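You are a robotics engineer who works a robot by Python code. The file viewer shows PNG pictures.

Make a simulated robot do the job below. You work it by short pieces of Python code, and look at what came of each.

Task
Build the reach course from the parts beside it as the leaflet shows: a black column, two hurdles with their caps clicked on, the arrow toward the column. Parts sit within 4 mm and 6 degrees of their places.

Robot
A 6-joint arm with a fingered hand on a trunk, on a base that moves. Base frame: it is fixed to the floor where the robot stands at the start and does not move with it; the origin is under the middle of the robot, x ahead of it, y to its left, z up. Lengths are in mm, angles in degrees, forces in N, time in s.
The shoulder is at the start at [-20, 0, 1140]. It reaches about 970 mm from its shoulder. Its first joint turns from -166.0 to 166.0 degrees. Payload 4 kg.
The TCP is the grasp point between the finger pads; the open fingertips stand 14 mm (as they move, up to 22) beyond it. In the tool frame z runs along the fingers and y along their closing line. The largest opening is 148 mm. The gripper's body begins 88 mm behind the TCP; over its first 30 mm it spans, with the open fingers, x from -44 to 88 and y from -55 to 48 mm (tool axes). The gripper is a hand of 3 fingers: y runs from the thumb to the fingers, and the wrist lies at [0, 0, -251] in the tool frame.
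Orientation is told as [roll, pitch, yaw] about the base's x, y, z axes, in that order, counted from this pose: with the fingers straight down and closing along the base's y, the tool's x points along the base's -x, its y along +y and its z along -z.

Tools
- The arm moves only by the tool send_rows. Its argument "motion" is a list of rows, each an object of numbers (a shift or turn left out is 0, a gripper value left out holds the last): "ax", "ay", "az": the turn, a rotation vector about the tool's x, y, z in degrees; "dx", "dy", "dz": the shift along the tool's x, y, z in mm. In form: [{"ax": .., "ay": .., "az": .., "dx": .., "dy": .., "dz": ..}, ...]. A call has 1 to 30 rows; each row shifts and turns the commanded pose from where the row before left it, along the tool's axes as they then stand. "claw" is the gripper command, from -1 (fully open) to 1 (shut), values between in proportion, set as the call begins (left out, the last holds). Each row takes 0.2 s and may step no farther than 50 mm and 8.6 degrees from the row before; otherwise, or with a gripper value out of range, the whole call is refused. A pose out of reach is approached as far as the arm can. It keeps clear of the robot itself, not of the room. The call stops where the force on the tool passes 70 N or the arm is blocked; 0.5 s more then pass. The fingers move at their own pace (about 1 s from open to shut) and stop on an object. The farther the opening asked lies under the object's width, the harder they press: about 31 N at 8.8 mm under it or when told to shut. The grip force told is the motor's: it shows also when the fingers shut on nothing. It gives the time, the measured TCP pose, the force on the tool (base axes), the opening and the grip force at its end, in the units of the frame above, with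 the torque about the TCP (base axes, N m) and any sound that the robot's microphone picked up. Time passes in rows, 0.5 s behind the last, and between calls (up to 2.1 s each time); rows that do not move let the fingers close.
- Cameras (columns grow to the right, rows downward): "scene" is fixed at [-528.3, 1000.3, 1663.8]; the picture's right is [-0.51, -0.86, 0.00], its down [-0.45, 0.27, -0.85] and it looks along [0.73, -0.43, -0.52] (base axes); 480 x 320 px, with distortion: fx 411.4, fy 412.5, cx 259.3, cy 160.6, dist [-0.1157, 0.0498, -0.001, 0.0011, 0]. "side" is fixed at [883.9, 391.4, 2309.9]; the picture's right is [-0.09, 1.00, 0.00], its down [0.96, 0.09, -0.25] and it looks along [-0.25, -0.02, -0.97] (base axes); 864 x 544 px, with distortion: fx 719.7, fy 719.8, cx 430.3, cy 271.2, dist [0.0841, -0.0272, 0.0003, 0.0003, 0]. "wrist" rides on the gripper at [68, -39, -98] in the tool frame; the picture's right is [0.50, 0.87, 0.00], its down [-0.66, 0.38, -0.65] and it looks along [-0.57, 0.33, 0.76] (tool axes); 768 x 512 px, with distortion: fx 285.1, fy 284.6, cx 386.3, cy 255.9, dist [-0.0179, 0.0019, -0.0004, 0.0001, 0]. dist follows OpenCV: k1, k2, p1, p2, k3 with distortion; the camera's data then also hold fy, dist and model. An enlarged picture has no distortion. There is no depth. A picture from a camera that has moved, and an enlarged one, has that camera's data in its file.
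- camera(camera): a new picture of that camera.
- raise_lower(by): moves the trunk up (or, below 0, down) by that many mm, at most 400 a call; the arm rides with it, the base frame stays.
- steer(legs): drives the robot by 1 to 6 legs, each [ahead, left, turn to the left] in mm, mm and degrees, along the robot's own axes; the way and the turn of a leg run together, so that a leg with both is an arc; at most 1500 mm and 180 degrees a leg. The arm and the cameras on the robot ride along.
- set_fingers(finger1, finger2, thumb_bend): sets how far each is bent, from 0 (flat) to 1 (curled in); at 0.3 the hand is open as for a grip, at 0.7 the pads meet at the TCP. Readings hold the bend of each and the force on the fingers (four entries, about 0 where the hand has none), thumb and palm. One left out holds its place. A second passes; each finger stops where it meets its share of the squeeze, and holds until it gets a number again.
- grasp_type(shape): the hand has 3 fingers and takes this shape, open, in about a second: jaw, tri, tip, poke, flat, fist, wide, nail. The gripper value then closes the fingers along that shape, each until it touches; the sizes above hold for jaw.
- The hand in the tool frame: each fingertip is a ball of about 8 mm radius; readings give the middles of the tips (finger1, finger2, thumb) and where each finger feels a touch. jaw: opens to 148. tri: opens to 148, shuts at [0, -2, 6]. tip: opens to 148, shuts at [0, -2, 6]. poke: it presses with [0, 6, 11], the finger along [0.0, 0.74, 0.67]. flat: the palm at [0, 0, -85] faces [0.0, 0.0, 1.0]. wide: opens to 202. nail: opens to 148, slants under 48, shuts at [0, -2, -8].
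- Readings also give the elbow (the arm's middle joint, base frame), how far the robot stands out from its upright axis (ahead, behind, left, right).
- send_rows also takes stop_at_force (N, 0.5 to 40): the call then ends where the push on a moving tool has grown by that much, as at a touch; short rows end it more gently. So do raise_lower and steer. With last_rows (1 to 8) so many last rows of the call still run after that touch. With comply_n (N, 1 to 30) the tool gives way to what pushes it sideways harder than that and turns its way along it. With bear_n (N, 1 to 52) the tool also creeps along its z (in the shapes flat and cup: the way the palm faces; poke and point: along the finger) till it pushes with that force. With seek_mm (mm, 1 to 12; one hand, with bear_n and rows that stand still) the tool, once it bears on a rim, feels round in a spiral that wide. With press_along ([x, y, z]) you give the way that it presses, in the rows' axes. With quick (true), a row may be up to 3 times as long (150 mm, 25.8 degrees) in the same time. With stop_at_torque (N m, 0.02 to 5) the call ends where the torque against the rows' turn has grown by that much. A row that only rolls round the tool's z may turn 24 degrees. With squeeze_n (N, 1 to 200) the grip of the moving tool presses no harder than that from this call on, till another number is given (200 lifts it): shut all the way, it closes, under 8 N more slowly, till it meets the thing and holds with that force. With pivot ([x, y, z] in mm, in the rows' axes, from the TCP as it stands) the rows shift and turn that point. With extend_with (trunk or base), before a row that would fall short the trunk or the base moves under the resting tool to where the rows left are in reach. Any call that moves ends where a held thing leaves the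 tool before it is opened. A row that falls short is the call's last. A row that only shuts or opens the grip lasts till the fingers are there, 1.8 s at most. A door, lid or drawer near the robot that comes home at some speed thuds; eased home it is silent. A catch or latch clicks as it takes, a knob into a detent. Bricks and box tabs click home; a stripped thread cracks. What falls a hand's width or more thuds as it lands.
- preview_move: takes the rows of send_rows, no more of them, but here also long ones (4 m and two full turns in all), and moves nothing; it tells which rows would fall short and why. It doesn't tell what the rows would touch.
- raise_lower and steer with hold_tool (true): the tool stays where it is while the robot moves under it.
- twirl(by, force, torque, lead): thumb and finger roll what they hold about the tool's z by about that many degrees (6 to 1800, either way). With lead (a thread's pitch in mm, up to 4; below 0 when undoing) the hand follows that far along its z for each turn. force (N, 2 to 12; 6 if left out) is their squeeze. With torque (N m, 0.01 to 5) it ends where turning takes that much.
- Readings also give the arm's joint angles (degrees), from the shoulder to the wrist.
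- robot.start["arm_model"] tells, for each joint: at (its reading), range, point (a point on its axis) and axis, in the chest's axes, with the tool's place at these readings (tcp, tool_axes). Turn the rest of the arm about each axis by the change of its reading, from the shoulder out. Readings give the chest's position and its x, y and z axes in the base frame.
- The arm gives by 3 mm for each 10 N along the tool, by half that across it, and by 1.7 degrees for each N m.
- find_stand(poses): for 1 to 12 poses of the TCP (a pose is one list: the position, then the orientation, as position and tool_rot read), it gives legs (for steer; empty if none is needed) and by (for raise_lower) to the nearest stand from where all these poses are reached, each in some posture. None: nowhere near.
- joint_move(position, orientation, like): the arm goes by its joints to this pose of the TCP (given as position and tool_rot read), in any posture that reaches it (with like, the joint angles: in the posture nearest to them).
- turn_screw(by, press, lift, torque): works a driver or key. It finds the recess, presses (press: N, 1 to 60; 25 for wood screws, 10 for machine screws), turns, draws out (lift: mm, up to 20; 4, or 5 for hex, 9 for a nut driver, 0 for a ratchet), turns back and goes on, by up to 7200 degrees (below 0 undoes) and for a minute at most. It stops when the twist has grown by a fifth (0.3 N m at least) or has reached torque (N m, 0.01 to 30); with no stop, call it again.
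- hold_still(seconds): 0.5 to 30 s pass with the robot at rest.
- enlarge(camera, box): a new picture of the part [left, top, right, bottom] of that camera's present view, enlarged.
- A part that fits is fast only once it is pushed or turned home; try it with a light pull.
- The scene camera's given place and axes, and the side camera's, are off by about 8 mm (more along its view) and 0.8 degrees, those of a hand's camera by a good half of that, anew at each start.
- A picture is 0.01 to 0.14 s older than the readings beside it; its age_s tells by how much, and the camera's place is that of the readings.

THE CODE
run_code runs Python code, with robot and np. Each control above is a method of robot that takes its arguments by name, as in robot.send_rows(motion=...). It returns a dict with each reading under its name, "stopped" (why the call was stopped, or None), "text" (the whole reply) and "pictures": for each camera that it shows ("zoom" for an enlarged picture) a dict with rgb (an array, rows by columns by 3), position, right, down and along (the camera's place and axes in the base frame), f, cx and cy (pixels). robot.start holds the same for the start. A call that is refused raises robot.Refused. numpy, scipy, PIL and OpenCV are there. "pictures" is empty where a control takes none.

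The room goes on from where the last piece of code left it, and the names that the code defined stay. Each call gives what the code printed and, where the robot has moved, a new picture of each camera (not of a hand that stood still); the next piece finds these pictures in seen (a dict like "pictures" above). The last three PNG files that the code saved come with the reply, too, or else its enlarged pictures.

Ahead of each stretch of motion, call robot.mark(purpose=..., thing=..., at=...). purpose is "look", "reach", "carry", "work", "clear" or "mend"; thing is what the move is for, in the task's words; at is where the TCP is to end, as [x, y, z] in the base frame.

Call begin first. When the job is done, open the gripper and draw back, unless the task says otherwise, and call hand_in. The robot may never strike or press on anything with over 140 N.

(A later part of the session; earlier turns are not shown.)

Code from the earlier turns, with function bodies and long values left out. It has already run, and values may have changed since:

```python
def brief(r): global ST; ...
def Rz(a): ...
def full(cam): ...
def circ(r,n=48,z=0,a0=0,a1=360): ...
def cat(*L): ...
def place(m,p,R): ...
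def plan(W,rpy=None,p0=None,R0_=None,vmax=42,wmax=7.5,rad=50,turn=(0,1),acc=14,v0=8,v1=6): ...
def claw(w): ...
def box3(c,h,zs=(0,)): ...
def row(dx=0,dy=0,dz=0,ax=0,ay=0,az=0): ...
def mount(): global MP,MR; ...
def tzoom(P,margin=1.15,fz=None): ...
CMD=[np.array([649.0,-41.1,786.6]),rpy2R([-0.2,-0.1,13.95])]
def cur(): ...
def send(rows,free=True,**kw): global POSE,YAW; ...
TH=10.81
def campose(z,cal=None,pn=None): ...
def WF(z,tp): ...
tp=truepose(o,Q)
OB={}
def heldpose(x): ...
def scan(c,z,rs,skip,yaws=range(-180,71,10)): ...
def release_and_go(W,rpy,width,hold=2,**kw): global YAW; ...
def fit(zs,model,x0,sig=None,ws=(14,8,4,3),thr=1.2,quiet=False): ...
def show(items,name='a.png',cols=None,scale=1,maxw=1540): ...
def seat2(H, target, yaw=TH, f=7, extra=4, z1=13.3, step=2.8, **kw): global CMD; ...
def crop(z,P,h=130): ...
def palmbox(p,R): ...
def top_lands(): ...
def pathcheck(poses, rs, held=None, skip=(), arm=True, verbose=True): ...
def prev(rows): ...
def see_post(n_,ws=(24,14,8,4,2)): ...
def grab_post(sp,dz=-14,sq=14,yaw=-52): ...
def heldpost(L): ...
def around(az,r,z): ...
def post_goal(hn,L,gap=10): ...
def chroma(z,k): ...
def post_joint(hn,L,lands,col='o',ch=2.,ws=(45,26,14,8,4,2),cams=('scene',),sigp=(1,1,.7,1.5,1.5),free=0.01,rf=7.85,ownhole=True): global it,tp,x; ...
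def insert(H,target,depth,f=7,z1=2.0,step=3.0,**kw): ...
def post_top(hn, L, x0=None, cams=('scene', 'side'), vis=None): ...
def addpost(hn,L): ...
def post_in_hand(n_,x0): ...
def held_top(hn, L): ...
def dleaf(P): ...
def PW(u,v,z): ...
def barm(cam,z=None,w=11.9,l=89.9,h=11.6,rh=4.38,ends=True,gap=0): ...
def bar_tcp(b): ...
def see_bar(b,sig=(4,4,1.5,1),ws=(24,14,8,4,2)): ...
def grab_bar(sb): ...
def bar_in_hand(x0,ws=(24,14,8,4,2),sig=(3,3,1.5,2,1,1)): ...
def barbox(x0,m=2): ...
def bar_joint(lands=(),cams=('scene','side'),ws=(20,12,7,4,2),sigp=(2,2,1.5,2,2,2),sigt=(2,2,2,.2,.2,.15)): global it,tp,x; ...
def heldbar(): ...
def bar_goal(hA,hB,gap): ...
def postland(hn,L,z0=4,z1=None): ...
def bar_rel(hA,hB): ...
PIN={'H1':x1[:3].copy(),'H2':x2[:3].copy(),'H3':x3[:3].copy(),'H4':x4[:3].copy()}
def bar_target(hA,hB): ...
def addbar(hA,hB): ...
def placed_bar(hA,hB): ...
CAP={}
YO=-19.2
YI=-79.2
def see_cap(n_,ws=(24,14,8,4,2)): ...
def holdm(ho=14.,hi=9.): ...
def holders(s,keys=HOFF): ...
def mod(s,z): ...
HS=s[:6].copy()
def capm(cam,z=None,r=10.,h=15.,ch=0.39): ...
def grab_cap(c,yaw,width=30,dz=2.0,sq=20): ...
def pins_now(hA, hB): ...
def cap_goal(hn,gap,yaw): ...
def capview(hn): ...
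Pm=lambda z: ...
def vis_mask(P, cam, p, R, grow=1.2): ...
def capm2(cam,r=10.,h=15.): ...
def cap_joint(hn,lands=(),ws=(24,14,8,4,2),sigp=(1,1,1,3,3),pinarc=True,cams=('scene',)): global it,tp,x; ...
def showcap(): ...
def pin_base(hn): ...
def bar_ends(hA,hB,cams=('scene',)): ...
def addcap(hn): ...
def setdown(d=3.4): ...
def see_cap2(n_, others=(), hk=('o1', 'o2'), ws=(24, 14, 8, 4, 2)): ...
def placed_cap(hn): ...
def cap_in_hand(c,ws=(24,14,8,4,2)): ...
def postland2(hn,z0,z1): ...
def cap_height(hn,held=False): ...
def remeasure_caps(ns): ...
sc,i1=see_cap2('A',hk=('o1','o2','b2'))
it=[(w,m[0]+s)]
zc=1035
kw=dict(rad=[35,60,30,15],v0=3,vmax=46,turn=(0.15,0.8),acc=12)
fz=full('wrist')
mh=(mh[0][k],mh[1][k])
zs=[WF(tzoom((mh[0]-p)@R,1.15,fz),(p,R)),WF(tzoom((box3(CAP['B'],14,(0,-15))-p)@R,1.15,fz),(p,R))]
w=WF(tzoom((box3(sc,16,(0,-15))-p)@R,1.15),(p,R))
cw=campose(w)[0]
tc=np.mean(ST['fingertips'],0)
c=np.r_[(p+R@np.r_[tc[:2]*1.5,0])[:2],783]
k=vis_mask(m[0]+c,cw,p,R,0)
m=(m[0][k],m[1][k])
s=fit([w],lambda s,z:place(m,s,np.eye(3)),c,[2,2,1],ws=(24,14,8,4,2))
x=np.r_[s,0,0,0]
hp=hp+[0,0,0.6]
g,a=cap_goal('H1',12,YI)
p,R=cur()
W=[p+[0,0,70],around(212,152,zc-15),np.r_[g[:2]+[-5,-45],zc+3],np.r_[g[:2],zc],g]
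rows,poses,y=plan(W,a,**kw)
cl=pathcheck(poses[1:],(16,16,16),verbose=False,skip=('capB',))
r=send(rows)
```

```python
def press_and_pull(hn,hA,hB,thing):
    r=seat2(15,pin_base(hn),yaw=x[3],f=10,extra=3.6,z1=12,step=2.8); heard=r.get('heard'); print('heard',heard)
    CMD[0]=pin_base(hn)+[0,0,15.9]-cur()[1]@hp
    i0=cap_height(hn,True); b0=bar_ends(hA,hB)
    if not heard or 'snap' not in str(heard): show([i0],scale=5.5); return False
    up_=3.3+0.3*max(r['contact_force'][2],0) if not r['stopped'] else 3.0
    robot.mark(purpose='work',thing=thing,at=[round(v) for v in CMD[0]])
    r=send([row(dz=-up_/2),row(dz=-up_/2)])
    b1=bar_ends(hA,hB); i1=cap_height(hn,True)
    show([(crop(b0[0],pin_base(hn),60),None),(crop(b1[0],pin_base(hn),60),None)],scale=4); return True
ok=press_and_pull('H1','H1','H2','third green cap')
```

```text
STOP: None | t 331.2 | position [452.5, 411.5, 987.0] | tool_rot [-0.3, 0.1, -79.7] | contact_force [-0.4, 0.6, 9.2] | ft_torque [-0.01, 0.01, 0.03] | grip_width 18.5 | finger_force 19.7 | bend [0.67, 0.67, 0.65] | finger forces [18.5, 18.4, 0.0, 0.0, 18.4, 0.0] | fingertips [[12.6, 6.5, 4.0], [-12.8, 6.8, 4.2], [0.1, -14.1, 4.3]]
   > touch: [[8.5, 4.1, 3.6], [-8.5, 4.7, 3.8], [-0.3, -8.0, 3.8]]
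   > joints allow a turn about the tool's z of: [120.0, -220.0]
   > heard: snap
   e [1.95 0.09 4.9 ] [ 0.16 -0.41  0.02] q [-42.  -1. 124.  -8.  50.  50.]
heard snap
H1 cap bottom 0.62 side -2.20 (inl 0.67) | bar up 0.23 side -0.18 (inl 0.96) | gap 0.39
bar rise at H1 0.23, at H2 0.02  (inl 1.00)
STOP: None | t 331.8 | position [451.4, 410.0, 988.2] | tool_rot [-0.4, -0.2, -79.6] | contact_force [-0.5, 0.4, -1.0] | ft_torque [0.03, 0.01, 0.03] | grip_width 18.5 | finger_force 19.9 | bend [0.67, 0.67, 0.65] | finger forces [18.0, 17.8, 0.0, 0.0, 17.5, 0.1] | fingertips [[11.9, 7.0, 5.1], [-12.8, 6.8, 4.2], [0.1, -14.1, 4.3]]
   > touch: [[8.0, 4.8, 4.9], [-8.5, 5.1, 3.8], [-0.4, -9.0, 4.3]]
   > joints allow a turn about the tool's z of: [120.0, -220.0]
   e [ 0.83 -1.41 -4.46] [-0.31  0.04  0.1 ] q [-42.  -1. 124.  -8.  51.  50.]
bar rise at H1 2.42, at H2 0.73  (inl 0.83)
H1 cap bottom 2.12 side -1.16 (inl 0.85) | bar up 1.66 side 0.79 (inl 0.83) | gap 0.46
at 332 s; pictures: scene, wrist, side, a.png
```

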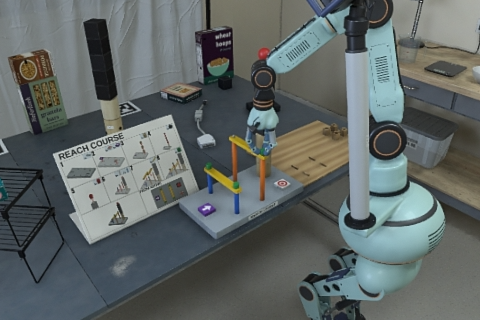

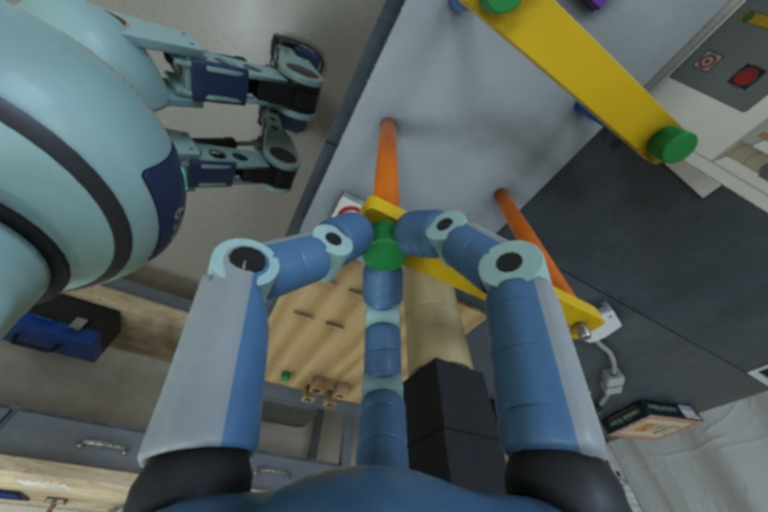

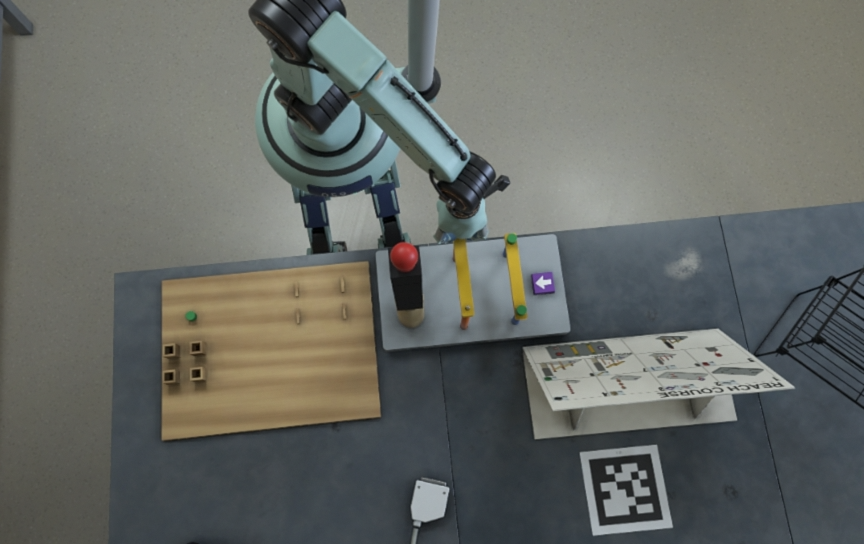

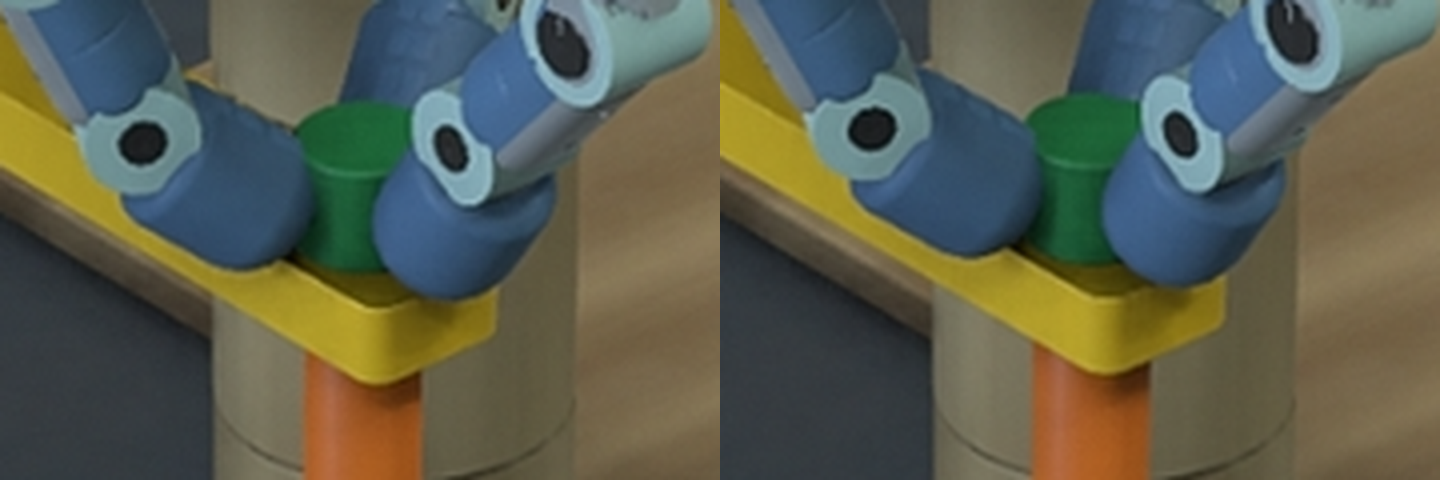

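```python
remeasure_caps('B'); scan(CAP['B'],784,(23,23,23),('capB',),range(-70,-10,10))
r=setdown(3.2); assert not r['stopped']
addcap('H1'); CMD[0]=pin_base('H1')+[0,0,15.5]-cur()[1]@hp; p,R=cur()
c=CAP['B']; hov=c+[0,0,38]; zc=1035
W=[p+[0,0,48],around(175,150,zc),around(212,152,zc-20),hov+[-15,35,45],hov]
kw=dict(rad=[14,40,60,30],v0=5,vmax=47,turn=(0.15,0.8))
rows,poses,y=plan(W,[0,0,-45],**kw); print(len(rows)); cl=pathcheck(poses,(26,26,26)); print(cl)
cl=pathcheck(poses,(26,26,26),verbose=False,skip=('C1','B1','P1'))
assert prev(rows) and cl[0]>15 and cl[2]>20
robot.mark(purpose='reach',thing='fourth green cap',at=[round(c[0]),round(c[1]),round(c[2]+2)])
r=release_and_go(W,[0,0,-45],36,2,**kw)
sc,i1=see_cap2('B',hk=('o1','o2','b2','b1'))
i2=placed_cap('H1'); xb2,_=placed_bar('H1','H2')
show(i1); show(i2,scale=5,name='b.png')
```

```text
B moved [ 0.03 -0.09] inl 0.95
-70:22ho1 -60:17ho1 -50:13ho1 -40:12ho1 -30:10ho2 -20:7ho2
STOP: None | t 332.4 | position [451.2, 410.6, 987.9] | tool_rot [-0.4, -0.1, -79.6] | contact_force [0.9, 0.4, 3.2] | ft_torque [0.02, 0.02, -0.02] | grip_width 18.5 | finger_force 20.1 | bend [0.67, 0.67, 0.65] | finger forces [18.1, 17.9, 0.0, 0.0, 17.8, 0.1] | fingertips [[12.5, 7.0, 5.0], [-12.8, 6.8, 4.2], [0.1, -14.1, 4.3]]
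   > touch: [[7.6, 5.4, 4.8], [-8.7, 4.7, 3.5], [-0.2, -8.9, 4.1]]
   > joints allow a turn about the tool's z of: [120.0, -220.0]
   e [-0.18  0.62  2.9 ] [ 0.1   0.02 -0.  ] q [-41.  -1. 124.  -8.  50.  50.]
18
hand 6C1 23C1 33C1 46C1 62col 61col 69col 84col 110col 142col 177col 182ho2 142ho2 104ho2 73ho2 50ho2 33capB 26capB
arm 71 78 76 71 67 69 73 88 114 146 182 219 246 258 256 256 257 258
q range [-42. -20. 110.  -8.  34. -89.] [ 48.  31. 140.  13.  58.  51.]
(5.3829982438447495, 999, 66.4989131417615)
preview: every row is in reach
20 rows STOP: None | t 337.5 | position [628.6, -142.4, 818.5] | tool_rot [0.4, 0.2, -44.7] | contact_force [-0.1, 0.0, 0.2] | ft_torque [0.01, 0.0, 0.02] | grip_width 36.6 | finger_force 0.1 | bend [0.6, 0.61, 0.6] | finger forces [0.0, 0.1, 0.1, 0.0, 0.1, 0.1] | fingertips [[22.9, 13.4, 5.8], [-23.0, 12.5, 5.2], [0.3, -26.2, 5.4]]
   > joints allow a turn about the tool's z of: [260.0, -80.0]
   e [ 2.3   2.06 -1.9 ] [ 0.42 -0.14  0.3 ] q [ 48.  31. 109.  14.  34. -90.]
fit [-3.9  -0.51  3.52  0.51 -0.26] inl 0.74 med 0.54
reading - true [-2.17  1.03  2.09]
fit [450.91 410.98 985.99   0.    -0.27  -1.77] inl 0.95 med 0.24
cap top rel. to the hole (u,v,z) [ -0.62  -0.22 198.08] tilt [-0.27 -1.77]
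fit [524.68 424.38 969.74 190.87   1.32   0.09] inl 0.76 med 0.39
bar rel (u,v,z) [-0.64 -0.88 -0.47] yaw 0.061859796250502086 tilt [1.32 0.09]
at 338 s; pictures: scene, wrist, side, a.png, b.png
```

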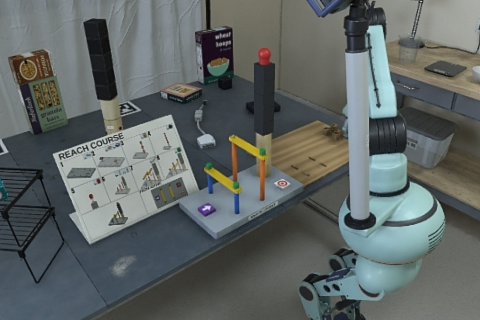

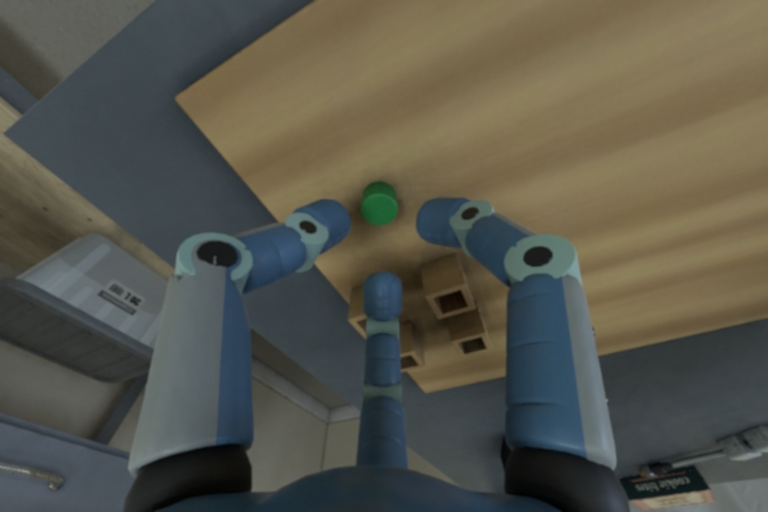

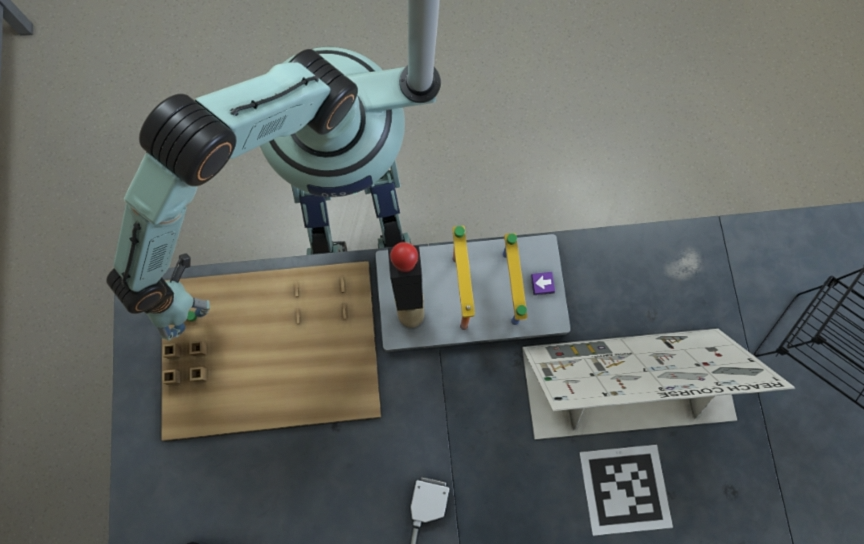

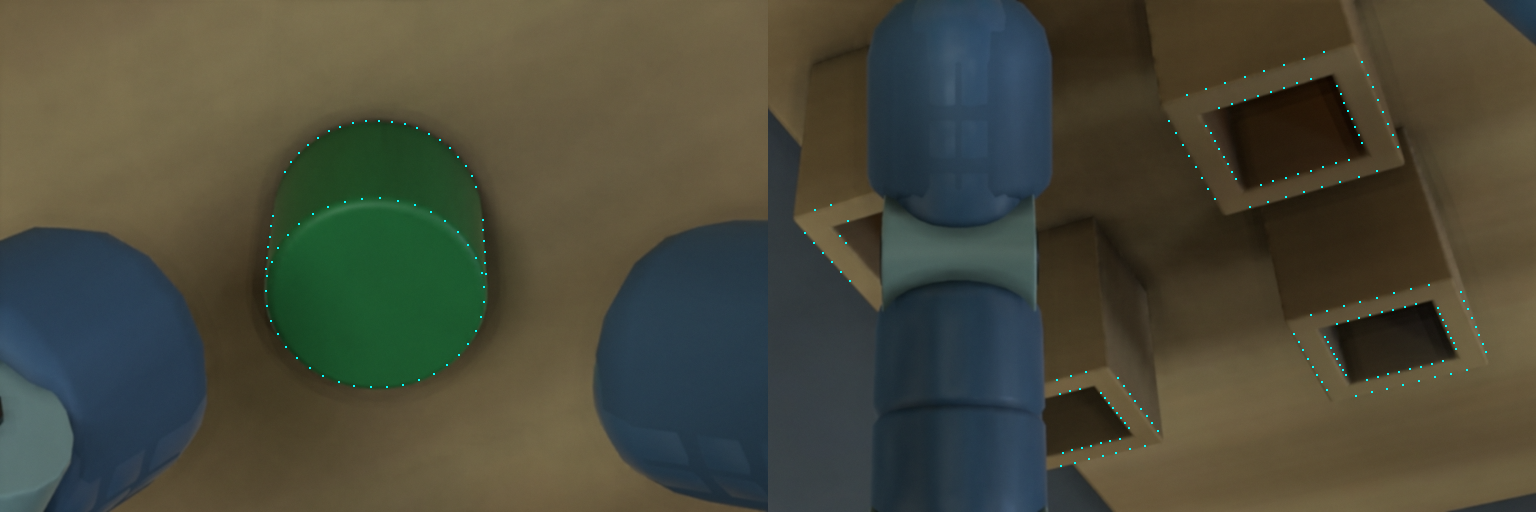

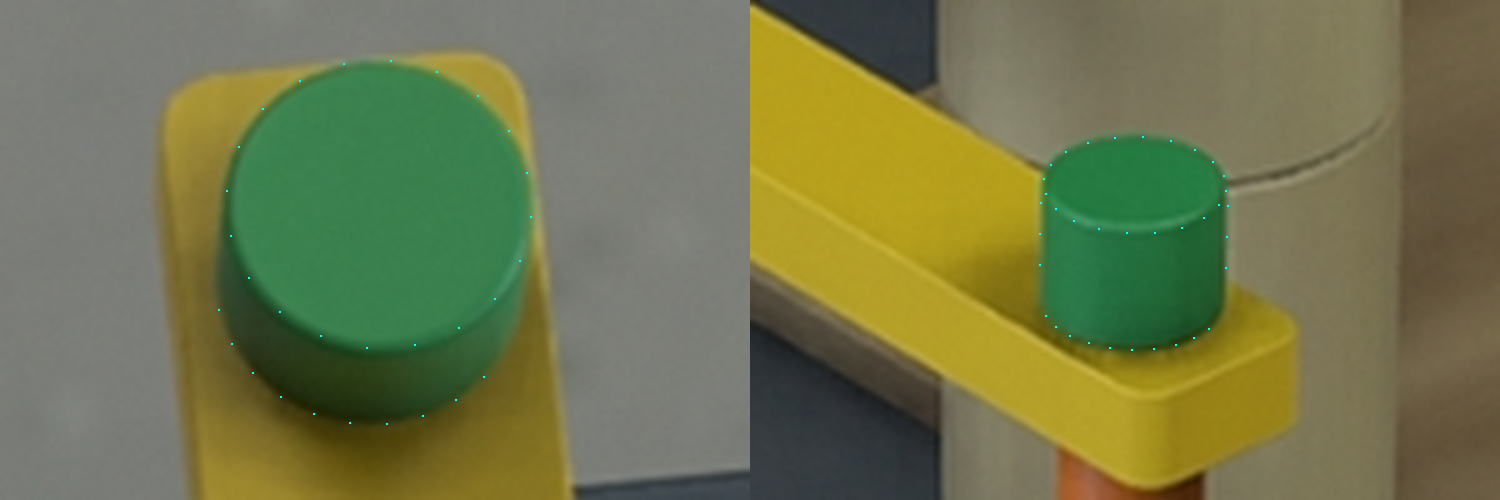

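```python
r=grab_cap(sc,-45,width=30,dz=0.9); print(r['stopped'])
if r['stopped']: r=send([row()]*4,claw=1,squeeze_n=20)
assert min(np.array(r['finger forces'])[[0,1,4]])>5
x,it=cap_in_hand(sc+[0,0,0.7]); hp,hR=heldpose(np.r_[x[:4],0,0]); OB.pop('capB')
items=pins_now('H1','H2')
g,a=cap_goal('H2',13,YO); p,R=cur(); zc=1040
W=[p+[0,0,70],around(212,152,zc-20),around(160,150,zc+5),around(118,142,zc),np.r_[g[:2],zc-3],g]
kw=dict(rad=[35,60,50,50,16],v0=3,vmax=46,turn=(0.3,0.85),acc=12)
rows,poses,y=plan(W,a,**kw); print(len(rows),g,a)
cl=pathcheck(poses,(16,16,16)); print(cl); prev(rows); show(it); show(items[2:],scale=8,name='b.png')
```

```text
STOP: None | t 339.2 | position [624.9, -144.8, 783.8] | tool_rot [0.4, 0.2, -44.7] | contact_force [0.2, 0.6, 2.9] | ft_torque [0.02, -0.01, 0.0] | grip_width 30.2 | finger_force 0.0 | bend [0.62, 0.62, 0.62] | finger forces [1.6, 1.7, 0.0, 0.0, 0.0, 0.0] | fingertips [[20.5, 11.4, 5.4], [-20.0, 10.7, 6.4], [0.1, -23.4, 6.1]]
   > touch: [[19.8, 10.0, 15.0], [-19.9, 7.6, 14.4], -]
   > joints allow a turn about the tool's z of: [260.0, -80.0]
   e [-1.91 -0.09  0.5 ] [ 0.42 -0.14  0.3 ] q [ 48.  35. 110.  16.  30. -92.]
STOP: None | t 341.0 | position [624.6, -144.7, 783.3] | tool_rot [0.4, 0.2, -44.7] | contact_force [0.0, 0.5, -0.2] | ft_torque [0.03, 0.02, 0.05] | grip_width 17.0 | finger_force 20.2 | bend [0.67, 0.67, 0.65] | finger forces [18.5, 18.0, 0.1, 0.1, 17.9, 0.1] | fingertips [[13.4, 7.0, 5.6], [-12.3, 6.6, 5.3], [0.0, -14.5, 4.7]]
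   > mean force: [0.16, 0.27, 1.57]
   > touch: [[9.4, 3.6, 4.6], [-8.0, 6.0, 6.1], [0.0, -8.7, 4.6]]
   > joints allow a turn about the tool's z of: [260.0, -80.0]
   e [-1.73  0.04 -0.12] [ 0.32 -0.11  0.22] q [ 48.  35. 110.  16.  30. -92.]
None
fit [ 625.72 -144.25  784.97   -0.75    1.09] inl 0.81 med 0.43
in tool [ 0.46  0.21 -1.58]
fit [524.69 424.39 969.75 190.87   1.33   0.09] inl 0.75 med 0.37
bar rel (u,v,z) [-0.64 -0.88 -0.46] yaw 0.06201826781790487 tilt [1.33 0.09]
H1 pin rel [ -1.24   0.25 181.66] inl 0.55
H2 pin rel [ -0.83   0.16 180.92] inl 0.82
22 [ 598.34  439.09 1005.37] [  0.17   0.09 -19.2 ]
hand 21ho1 30ho1 50ho2 74ho2 101ho2 137ho2 177ho2 192col 156col 123col 94col 76col 62col 57col 53col 44C1 42C1 47col 43col 32col 23P2 13P2
arm 257 258 258 257 258 255 233 196 160 126 98 79 70 64 64 65 61 61 52 43 35 30
q range [-39. -21.  97.  -7.  30. -91.] [ 48.  35. 140.  15.  63. -12.]
(12.590498459217397, 999, 29.755337207492488)
preview: every row is in reach
at 341 s; pictures: scene, wrist, side, a.png, b.png
```

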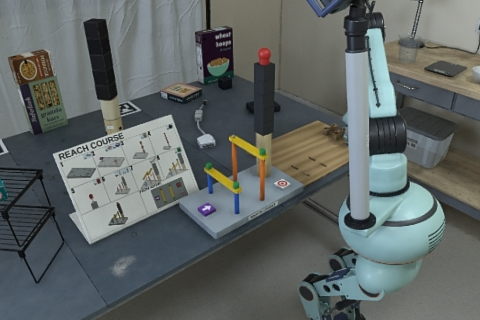

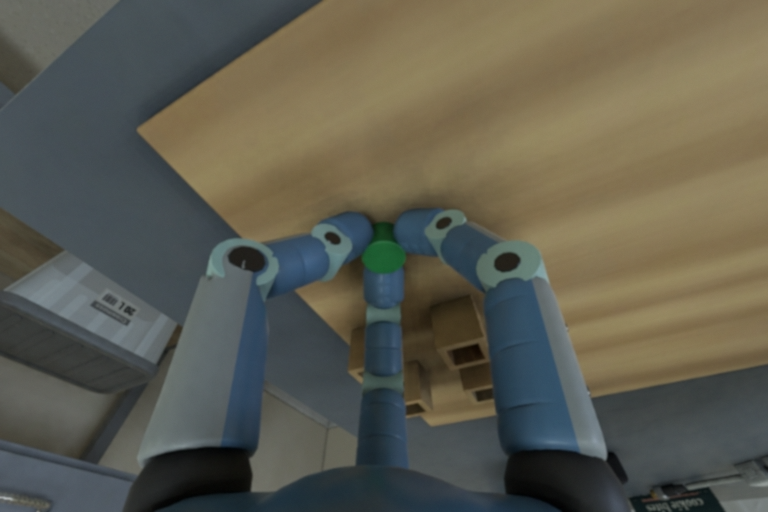

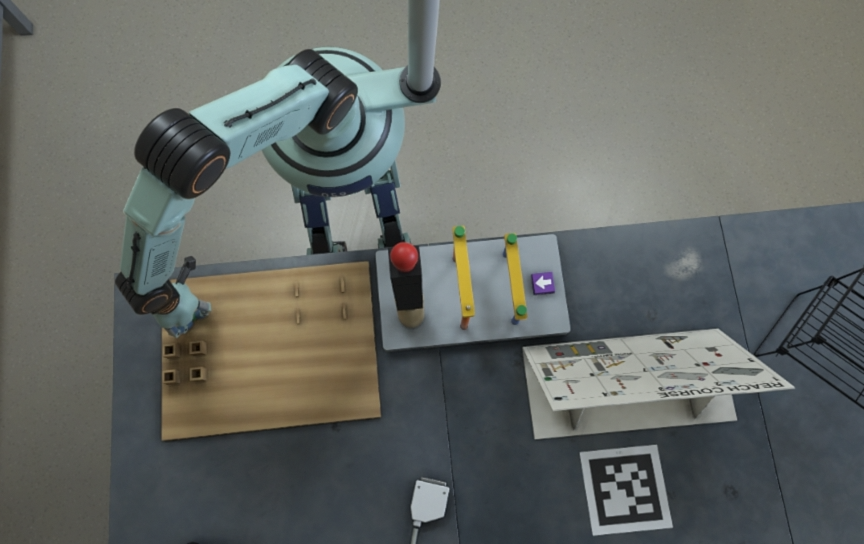

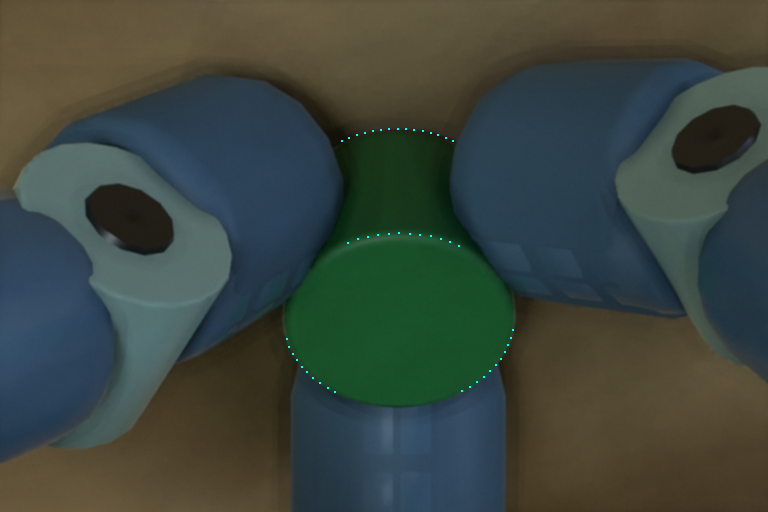

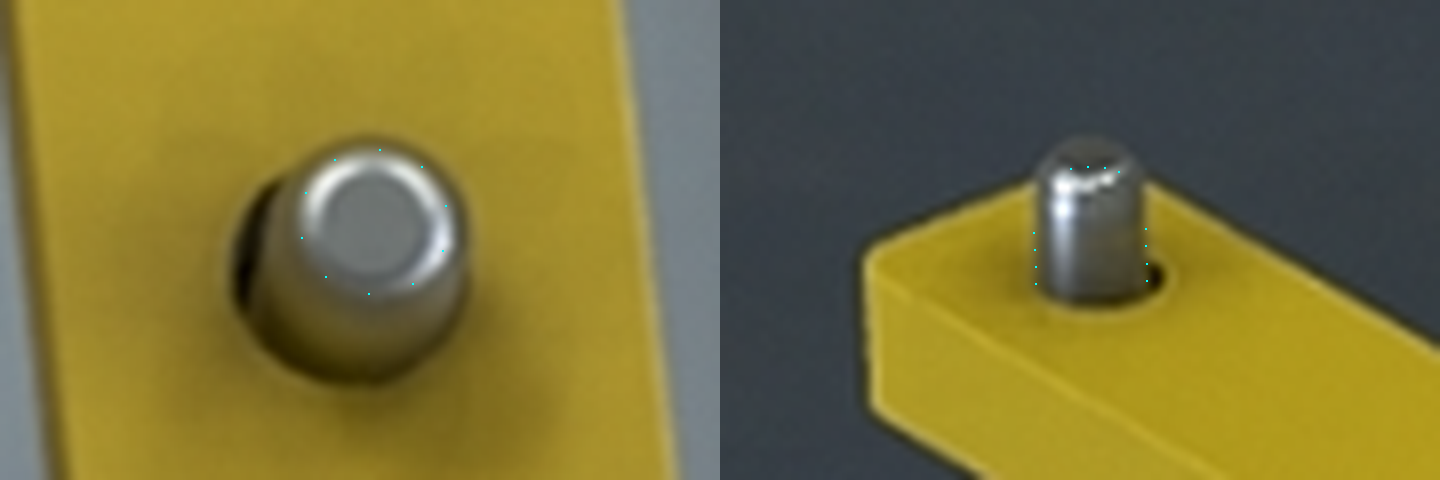

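```python
PIN['H2']=PIN['H2']+0.3*np.r_[Rz(TH)[:2,0],0]
g,a=cap_goal('H2',13,YO); W[-1]=g; rows,poses,y=plan(W,a,**kw)
robot.mark(purpose='carry',thing='fourth green cap',at=[round(g[0]),round(g[1]),round(g[2]-22)])
r=send(rows)
L2=lambda:[postland2('H4',2,70)]
rr=cap_joint('H2',L2(),sigp=(.7,.7,1,2,2))
CMD[0]=tp[0].copy(); CMD[1]=tp[1].copy(); rr=cap_joint('H2',L2(),ws=(6,4,2),sigp=(.7,.7,1,2,2))
show([(crop(it[1][0],x[:3]+[0,0,-12],50),it[1][1][::2])],scale=5,name='b.png'); show([it[0]]+it[2:])
```

```text
STOP: None | t 345.9 | position [597.1, 436.9, 1005.3] | tool_rot [0.2, 0.4, -19.2] | contact_force [0.7, 0.7, 0.3] | ft_torque [0.01, 0.01, 0.01] | grip_width 16.9 | finger_force 19.7 | bend [0.67, 0.67, 0.65] | finger forces [17.8, 17.9, 0.0, 0.0, 16.7, 0.0] | fingertips [[13.4, 7.0, 5.6], [-12.3, 6.6, 5.3], [0.0, -14.5, 4.7]]
   > touch: [[9.1, 4.0, 5.5], [-9.4, 4.5, 4.8], [-0.6, -8.3, 5.5]]
   > joints allow a turn about the tool's z of: [190.0, -140.0]
   e [-1.54 -2.25 -0.07] [ 0.13  0.29 -0.  ] q [-28.  13.  99.  -5.  59. -26.]
fit [-1.94 -1.12 -1.03  0.19  0.32 -0.12 -0.79  0.4   0.46  1.1  -0.55] inl 0.95 med 0.22
   sd [0.15 0.05 0.2  0.02 0.05 0.05 0.1  0.06 0.14 0.43 0.28]
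true tcp [ 596.31  437.46 1004.32] [  0.25   0.53 -19.32] in tool [-0.33  0.61 -1.12]
cap bottom rel. to pin axis / bar top (u,v,z) [-1.82 -1.52 20.69] tilt [-1.    0.24]
fit [ 0.1  -0.01 -0.12  0.02  0.05 -0.02 -0.03  0.02  0.03 -0.12  0.12] inl 0.91 med 0.28
   sd [0.15 0.05 0.21 0.03 0.05 0.05 0.11 0.07 0.15 0.48 0.31]
true tcp [ 596.41  437.45 1004.2 ] [  0.26   0.58 -19.33] in tool [-0.35  0.63 -1.08]
cap bottom rel. to pin axis / bar top (u,v,z) [-1.71 -1.5  20.53] tilt [-0.83  0.36]
at 346 s; pictures: scene, wrist, side, b.png, a.png
```

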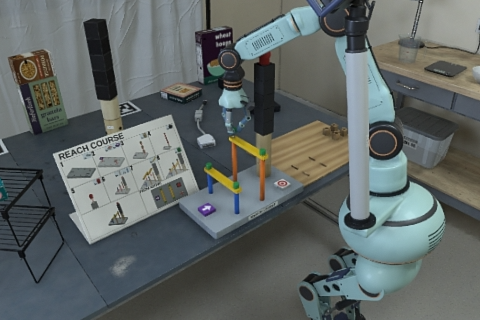

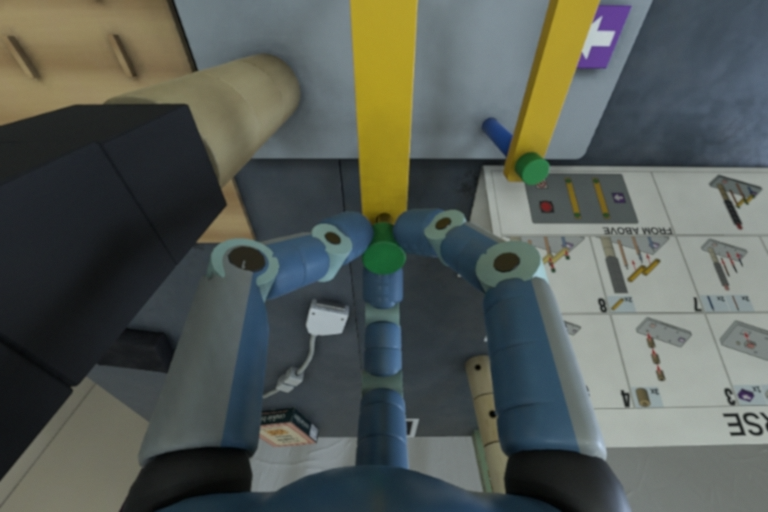

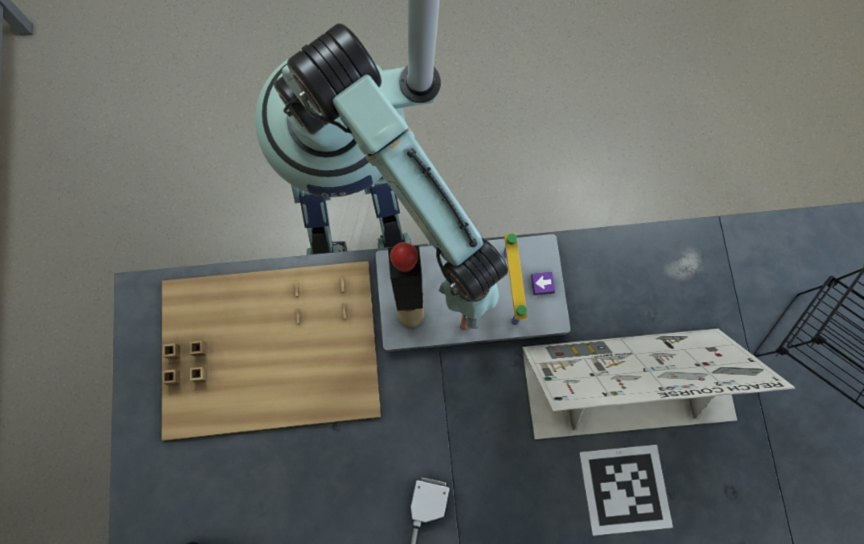

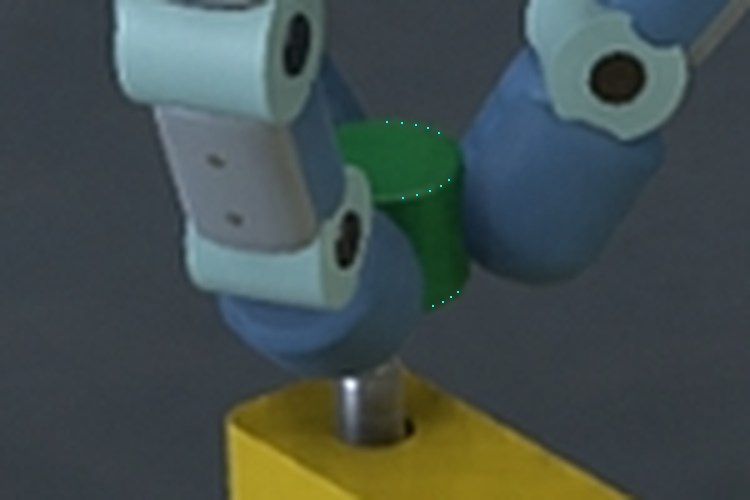

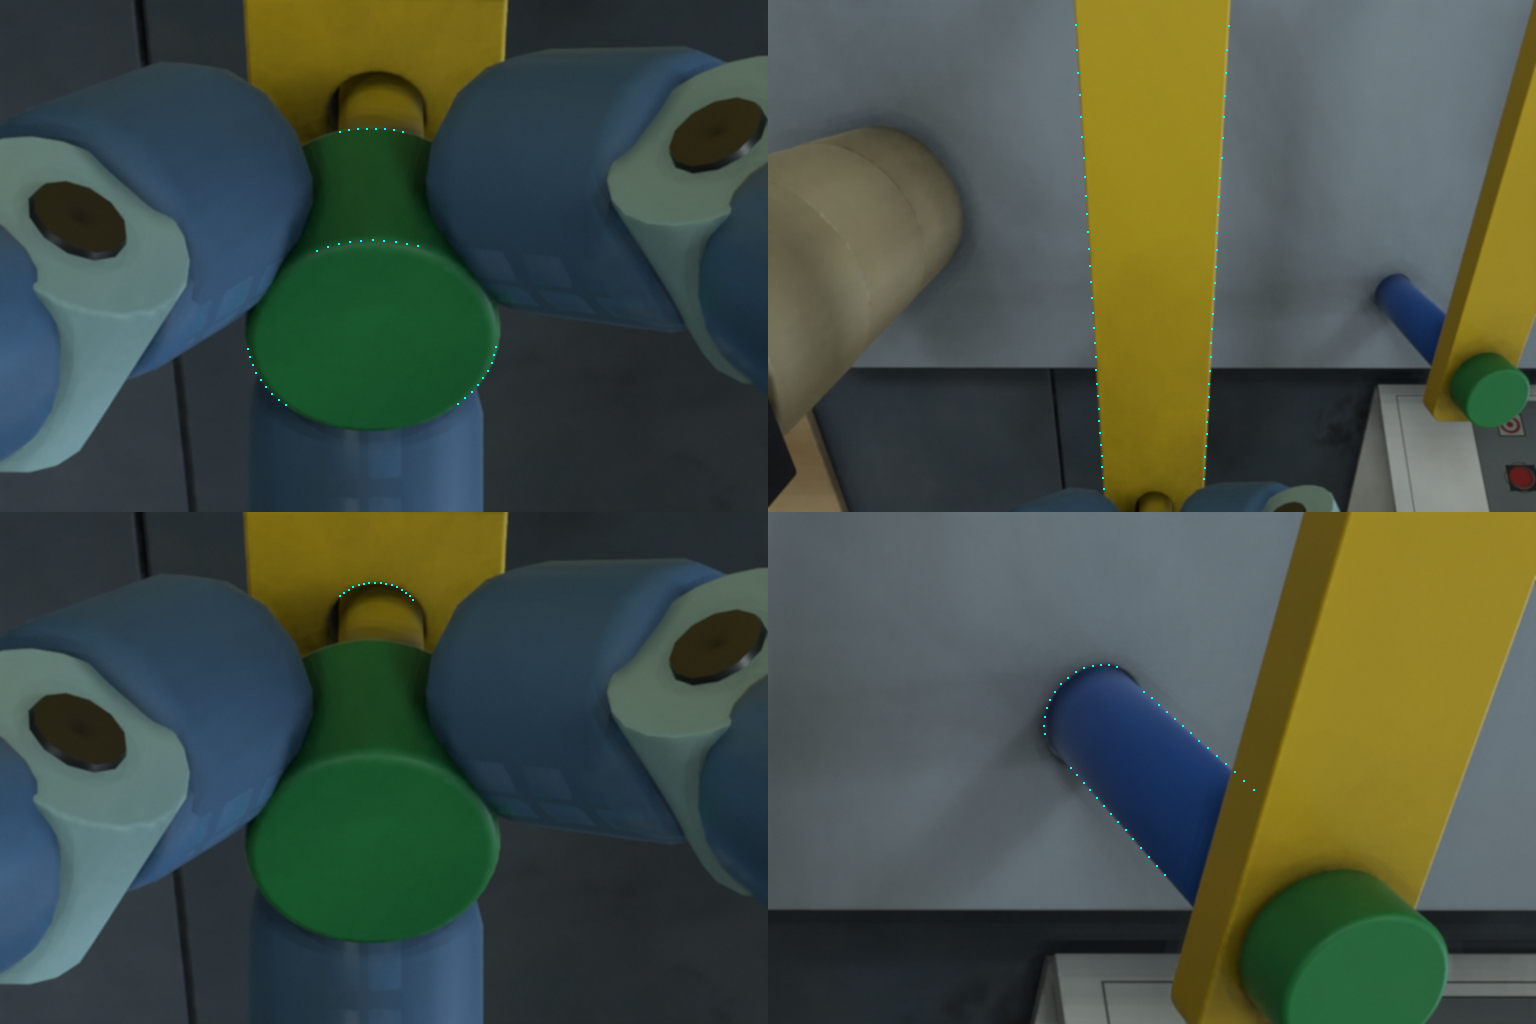

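```python
ok=press_and_pull('H2','H1','H2','fourth green cap')
```

```text
STOP: stopped in row 9: the force on the tool changed by as much as was asked; the commanded pose now lies on the row's line, as far along as the tool got | t 348.6 | position [599.8, 440.9, 987.0] | tool_rot [1.1, 0.3, -19.2] | contact_force [0.1, -0.1, 1.6] | ft_torque [-0.03, 0.0, -0.03] | grip_width 17.3 | finger_force 20.2 | bend [0.67, 0.67, 0.65] | finger forces [18.7, 18.7, 0.0, 0.1, 17.6, 0.0] | fingertips [[13.4, 7.0, 5.6], [-12.3, 6.6, 5.3], [0.0, -14.5, 4.7]]
   > touch: [[9.2, 4.1, 5.5], [-9.6, 4.9, 4.7], [0.1, -9.2, 4.5]]
   > joints allow a turn about the tool's z of: [190.0, -140.0]
   > heard: snap
   > stopped in row 9: the force on the tool changed by as much as was asked; the commanded pose now lies on the row's line, as far along as the tool got
   e [2.07 1.85 6.95] [-0.12 -0.19  0.12] q [-28.  14. 101.  -5.  56. -26.]
heard snap
H2 cap bottom 1.12 side -1.11 (inl 0.97) | bar up -0.57 side -0.58 (inl 1.00) | gap 1.69
bar rise at H1 0.06, at H2 -1.38  (inl 0.95)
STOP: None | t 349.3 | position [598.4, 440.6, 988.9] | tool_rot [1.1, 0.3, -19.2] | contact_force [-0.1, -0.3, -0.9] | ft_torque [0.0, -0.01, -0.02] | grip_width 17.3 | finger_force 20.2 | bend [0.67, 0.67, 0.65] | finger forces [18.2, 19.6, 0.1, 0.0, 17.2, 0.0] | fingertips [[13.4, 7.0, 5.6], [-12.3, 6.6, 5.3], [0.0, -14.5, 4.7]]
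   > touch: [[9.5, 3.2, 5.2], [-9.2, 4.6, 6.4], [-0.2, -9.8, 5.3]]
   > joints allow a turn about the tool's z of: [190.0, -140.0]
   e [0.67 1.62 1.35] [ 0. -0. -0.] q [-28.  14. 101.  -5.  56. -26.]
bar rise at H1 0.26, at H2 1.67  (inl 0.96)
H2 cap bottom 3.97 side -1.02 (inl 0.83) | bar up 1.43 side 0.11 (inl 1.00) | gap 2.54
at 349 s; pictures: scene, wrist, side, a.png
```

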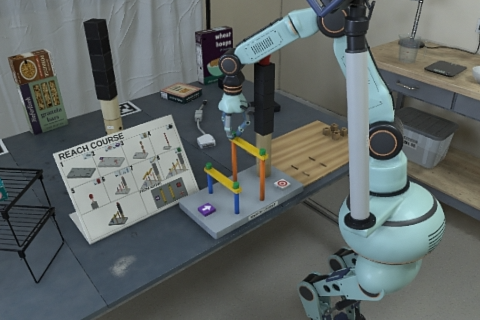

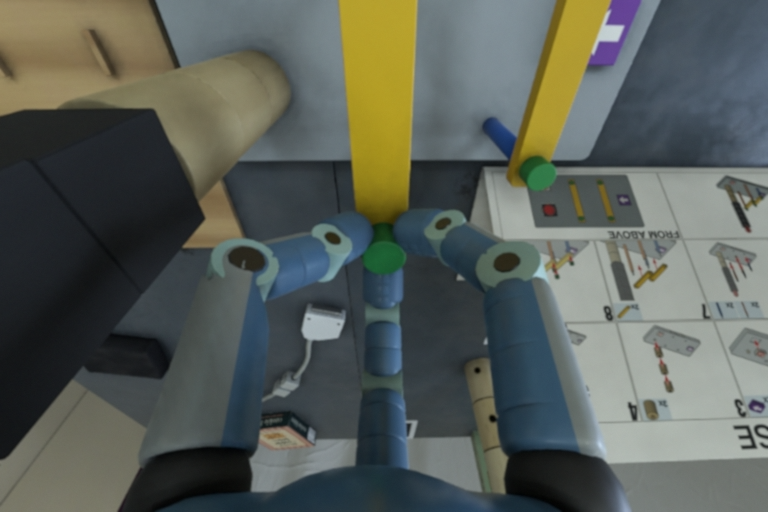

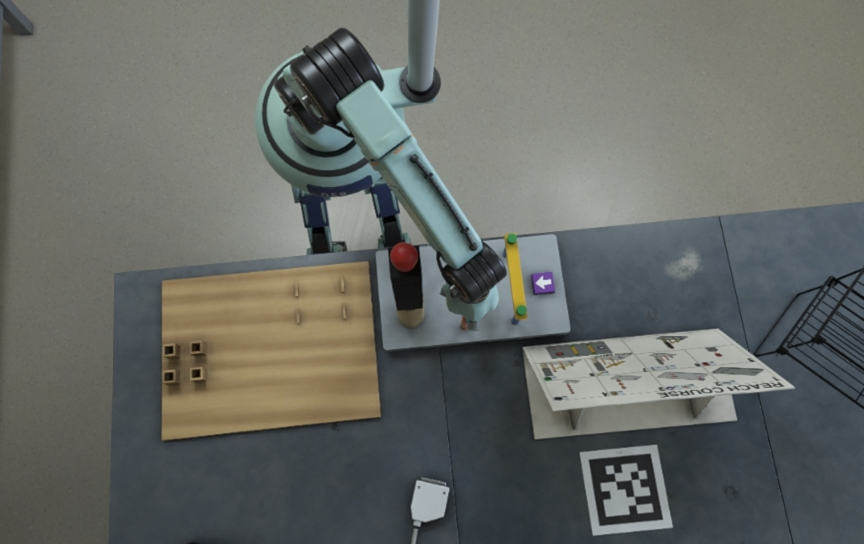

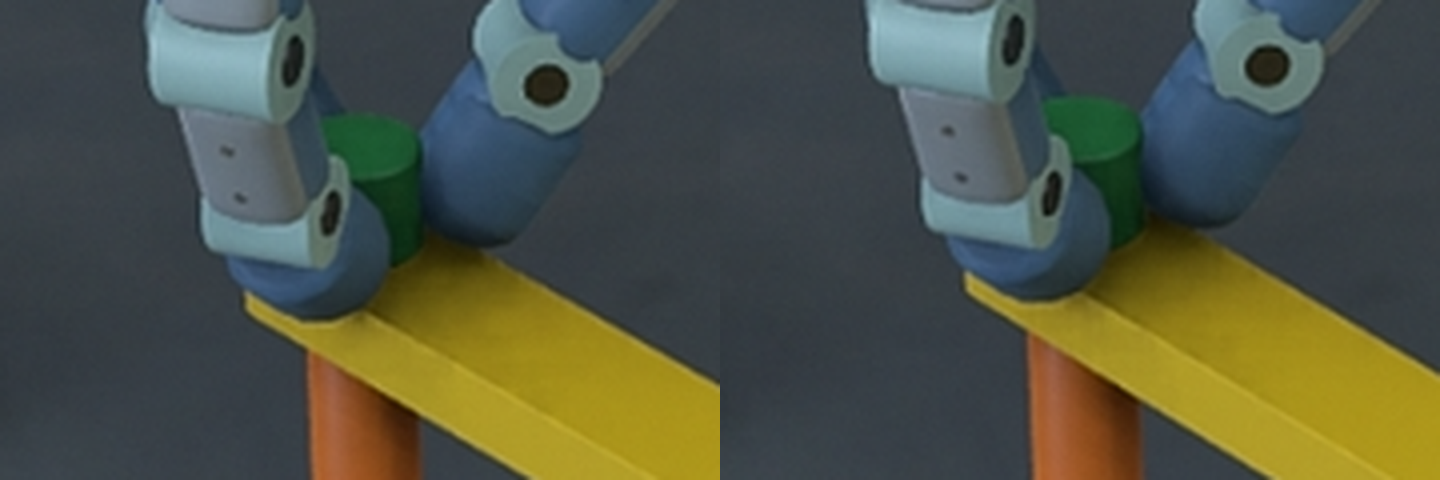

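```python
r=setdown(3.6); assert not r['stopped']
addcap('H2'); CMD[0]=pin_base('H2')+[0,0,15.9]-cur()[1]@hp; p,R=cur()
end=np.array([365.,475,1130])
W=[p+[0,0,55],PW(70,60,1090),end]
kw=dict(rad=[25,50],v0=5,vmax=40,turn=(0.2,0.9))
rows,poses,y=plan(W,[0,0,YO],**kw); print(len(rows)); cl=pathcheck(poses,(40,40,40)); print(cl)
cl=pathcheck(poses,(40,40,40),verbose=False,skip=('C2','B1','P2'))
assert prev(rows) and cl[0]>12 and cl[2]>15
robot.mark(purpose='clear',thing='reach course',at=[round(v) for v in end])
r=release_and_go(W,[0,0,YO],64,3,**kw)
items=[]
for hn in('H1','H2','H3','H4'): items+=placed_cap(hn)[1:]
xb2,_=placed_bar('H1','H2'); xb1,_=placed_bar('H3','H4')
show(items,scale=5)
```

```text
STOP: None | t 349.9 | position [599.4, 439.4, 985.9] | tool_rot [1.1, 0.3, -19.2] | contact_force [0.2, 0.0, 3.4] | ft_torque [-0.02, 0.02, -0.02] | grip_width 17.4 | finger_force 20.1 | bend [0.67, 0.67, 0.65] | finger forces [18.7, 19.0, 0.0, 0.1, 18.2, 0.0] | fingertips [[13.4, 7.0, 5.6], [-12.3, 6.6, 5.3], [0.0, -14.5, 4.7]]
   > touch: [[9.8, 4.2, 4.4], [-8.2, 5.0, 5.0], [0.2, -9.5, 5.1]]
   > joints allow a turn about the tool's z of: [190.0, -140.0]
   e [ 1.5  -0.06  1.61] [ 0. -0. -0.] q [-28.  14. 101.  -5.  56. -26.]
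10
hand 19col 19col 32col 56col 82col 99C1 111C1 130C1 142C1 147C1
arm 24 35 53 77 98 121 144 171 191 201
q range [-62.  -5.  97.  -9.  56. -26.] [-28.  14. 106.  -4.  75.   8.]
(16.375111887796393, 999, 21.90222112375359)
preview: every row is in reach
13 rows STOP: None | t 353.7 | position [367.2, 474.7, 1131.9] | tool_rot [0.1, -0.3, -19.3] | contact_force [0.4, -0.3, 0.8] | ft_torque [0.01, 0.01, 0.0] | grip_width 65.2 | finger_force 0.0 | bend [0.52, 0.53, 0.52] | finger forces [0.0, 0.0, 0.0, 0.1, 0.0, 0.1] | fingertips [[34.8, 19.8, 6.1], [-35.0, 20.6, 6.3], [0.1, -39.7, 5.8]]
   > joints allow a turn about the tool's z of: [160.0, -180.0]
   e [ 2.2 -0.3  1.9] [-0.   -0.32 -0.1 ] q [-62.  -5. 106.  -9.  75.   8.]
fit [451.02 411.13 986.06  -0.    -0.43  -1.7 ] inl 0.94 med 0.25
cap top rel. to the hole (u,v,z) [ -0.49  -0.08 198.15] tilt [-0.43 -1.7 ]
fit [598.38 439.15 986.15   0.    -0.42  -1.33] inl 0.88 med 0.28
cap top rel. to the hole (u,v,z) [ -0.49  -0.2  198.24] tilt [-0.42 -1.33]
fit [430.82 519.57 906.05   0.    -0.63  -1.72] inl 0.94 med 0.27
cap top rel. to the hole (u,v,z) [  0.01   0.21 118.14] tilt [-0.63 -1.72]
fit [577.54 547.58 906.13  -0.    -1.09  -1.8 ] inl 0.91 med 0.23
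cap top rel. to the hole (u,v,z) [ -0.62   0.21 118.22] tilt [-1.09 -1.8 ]
fit [524.67 424.93 969.6  190.89   1.46   0.14] inl 0.64 med 0.36
bar rel (u,v,z) [-0.55 -0.35 -0.61] yaw 0.07895676658634443 tilt [1.46 0.14]
fit [504.71 533.18 890.27 190.84   0.7    0.06] inl 0.67 med 0.34
bar rel (u,v,z) [ 0.14 -0.27  0.06] yaw 0.03494948752648952 tilt [0.7  0.06]
at 354 s; pictures: scene, wrist, side, a.png
```

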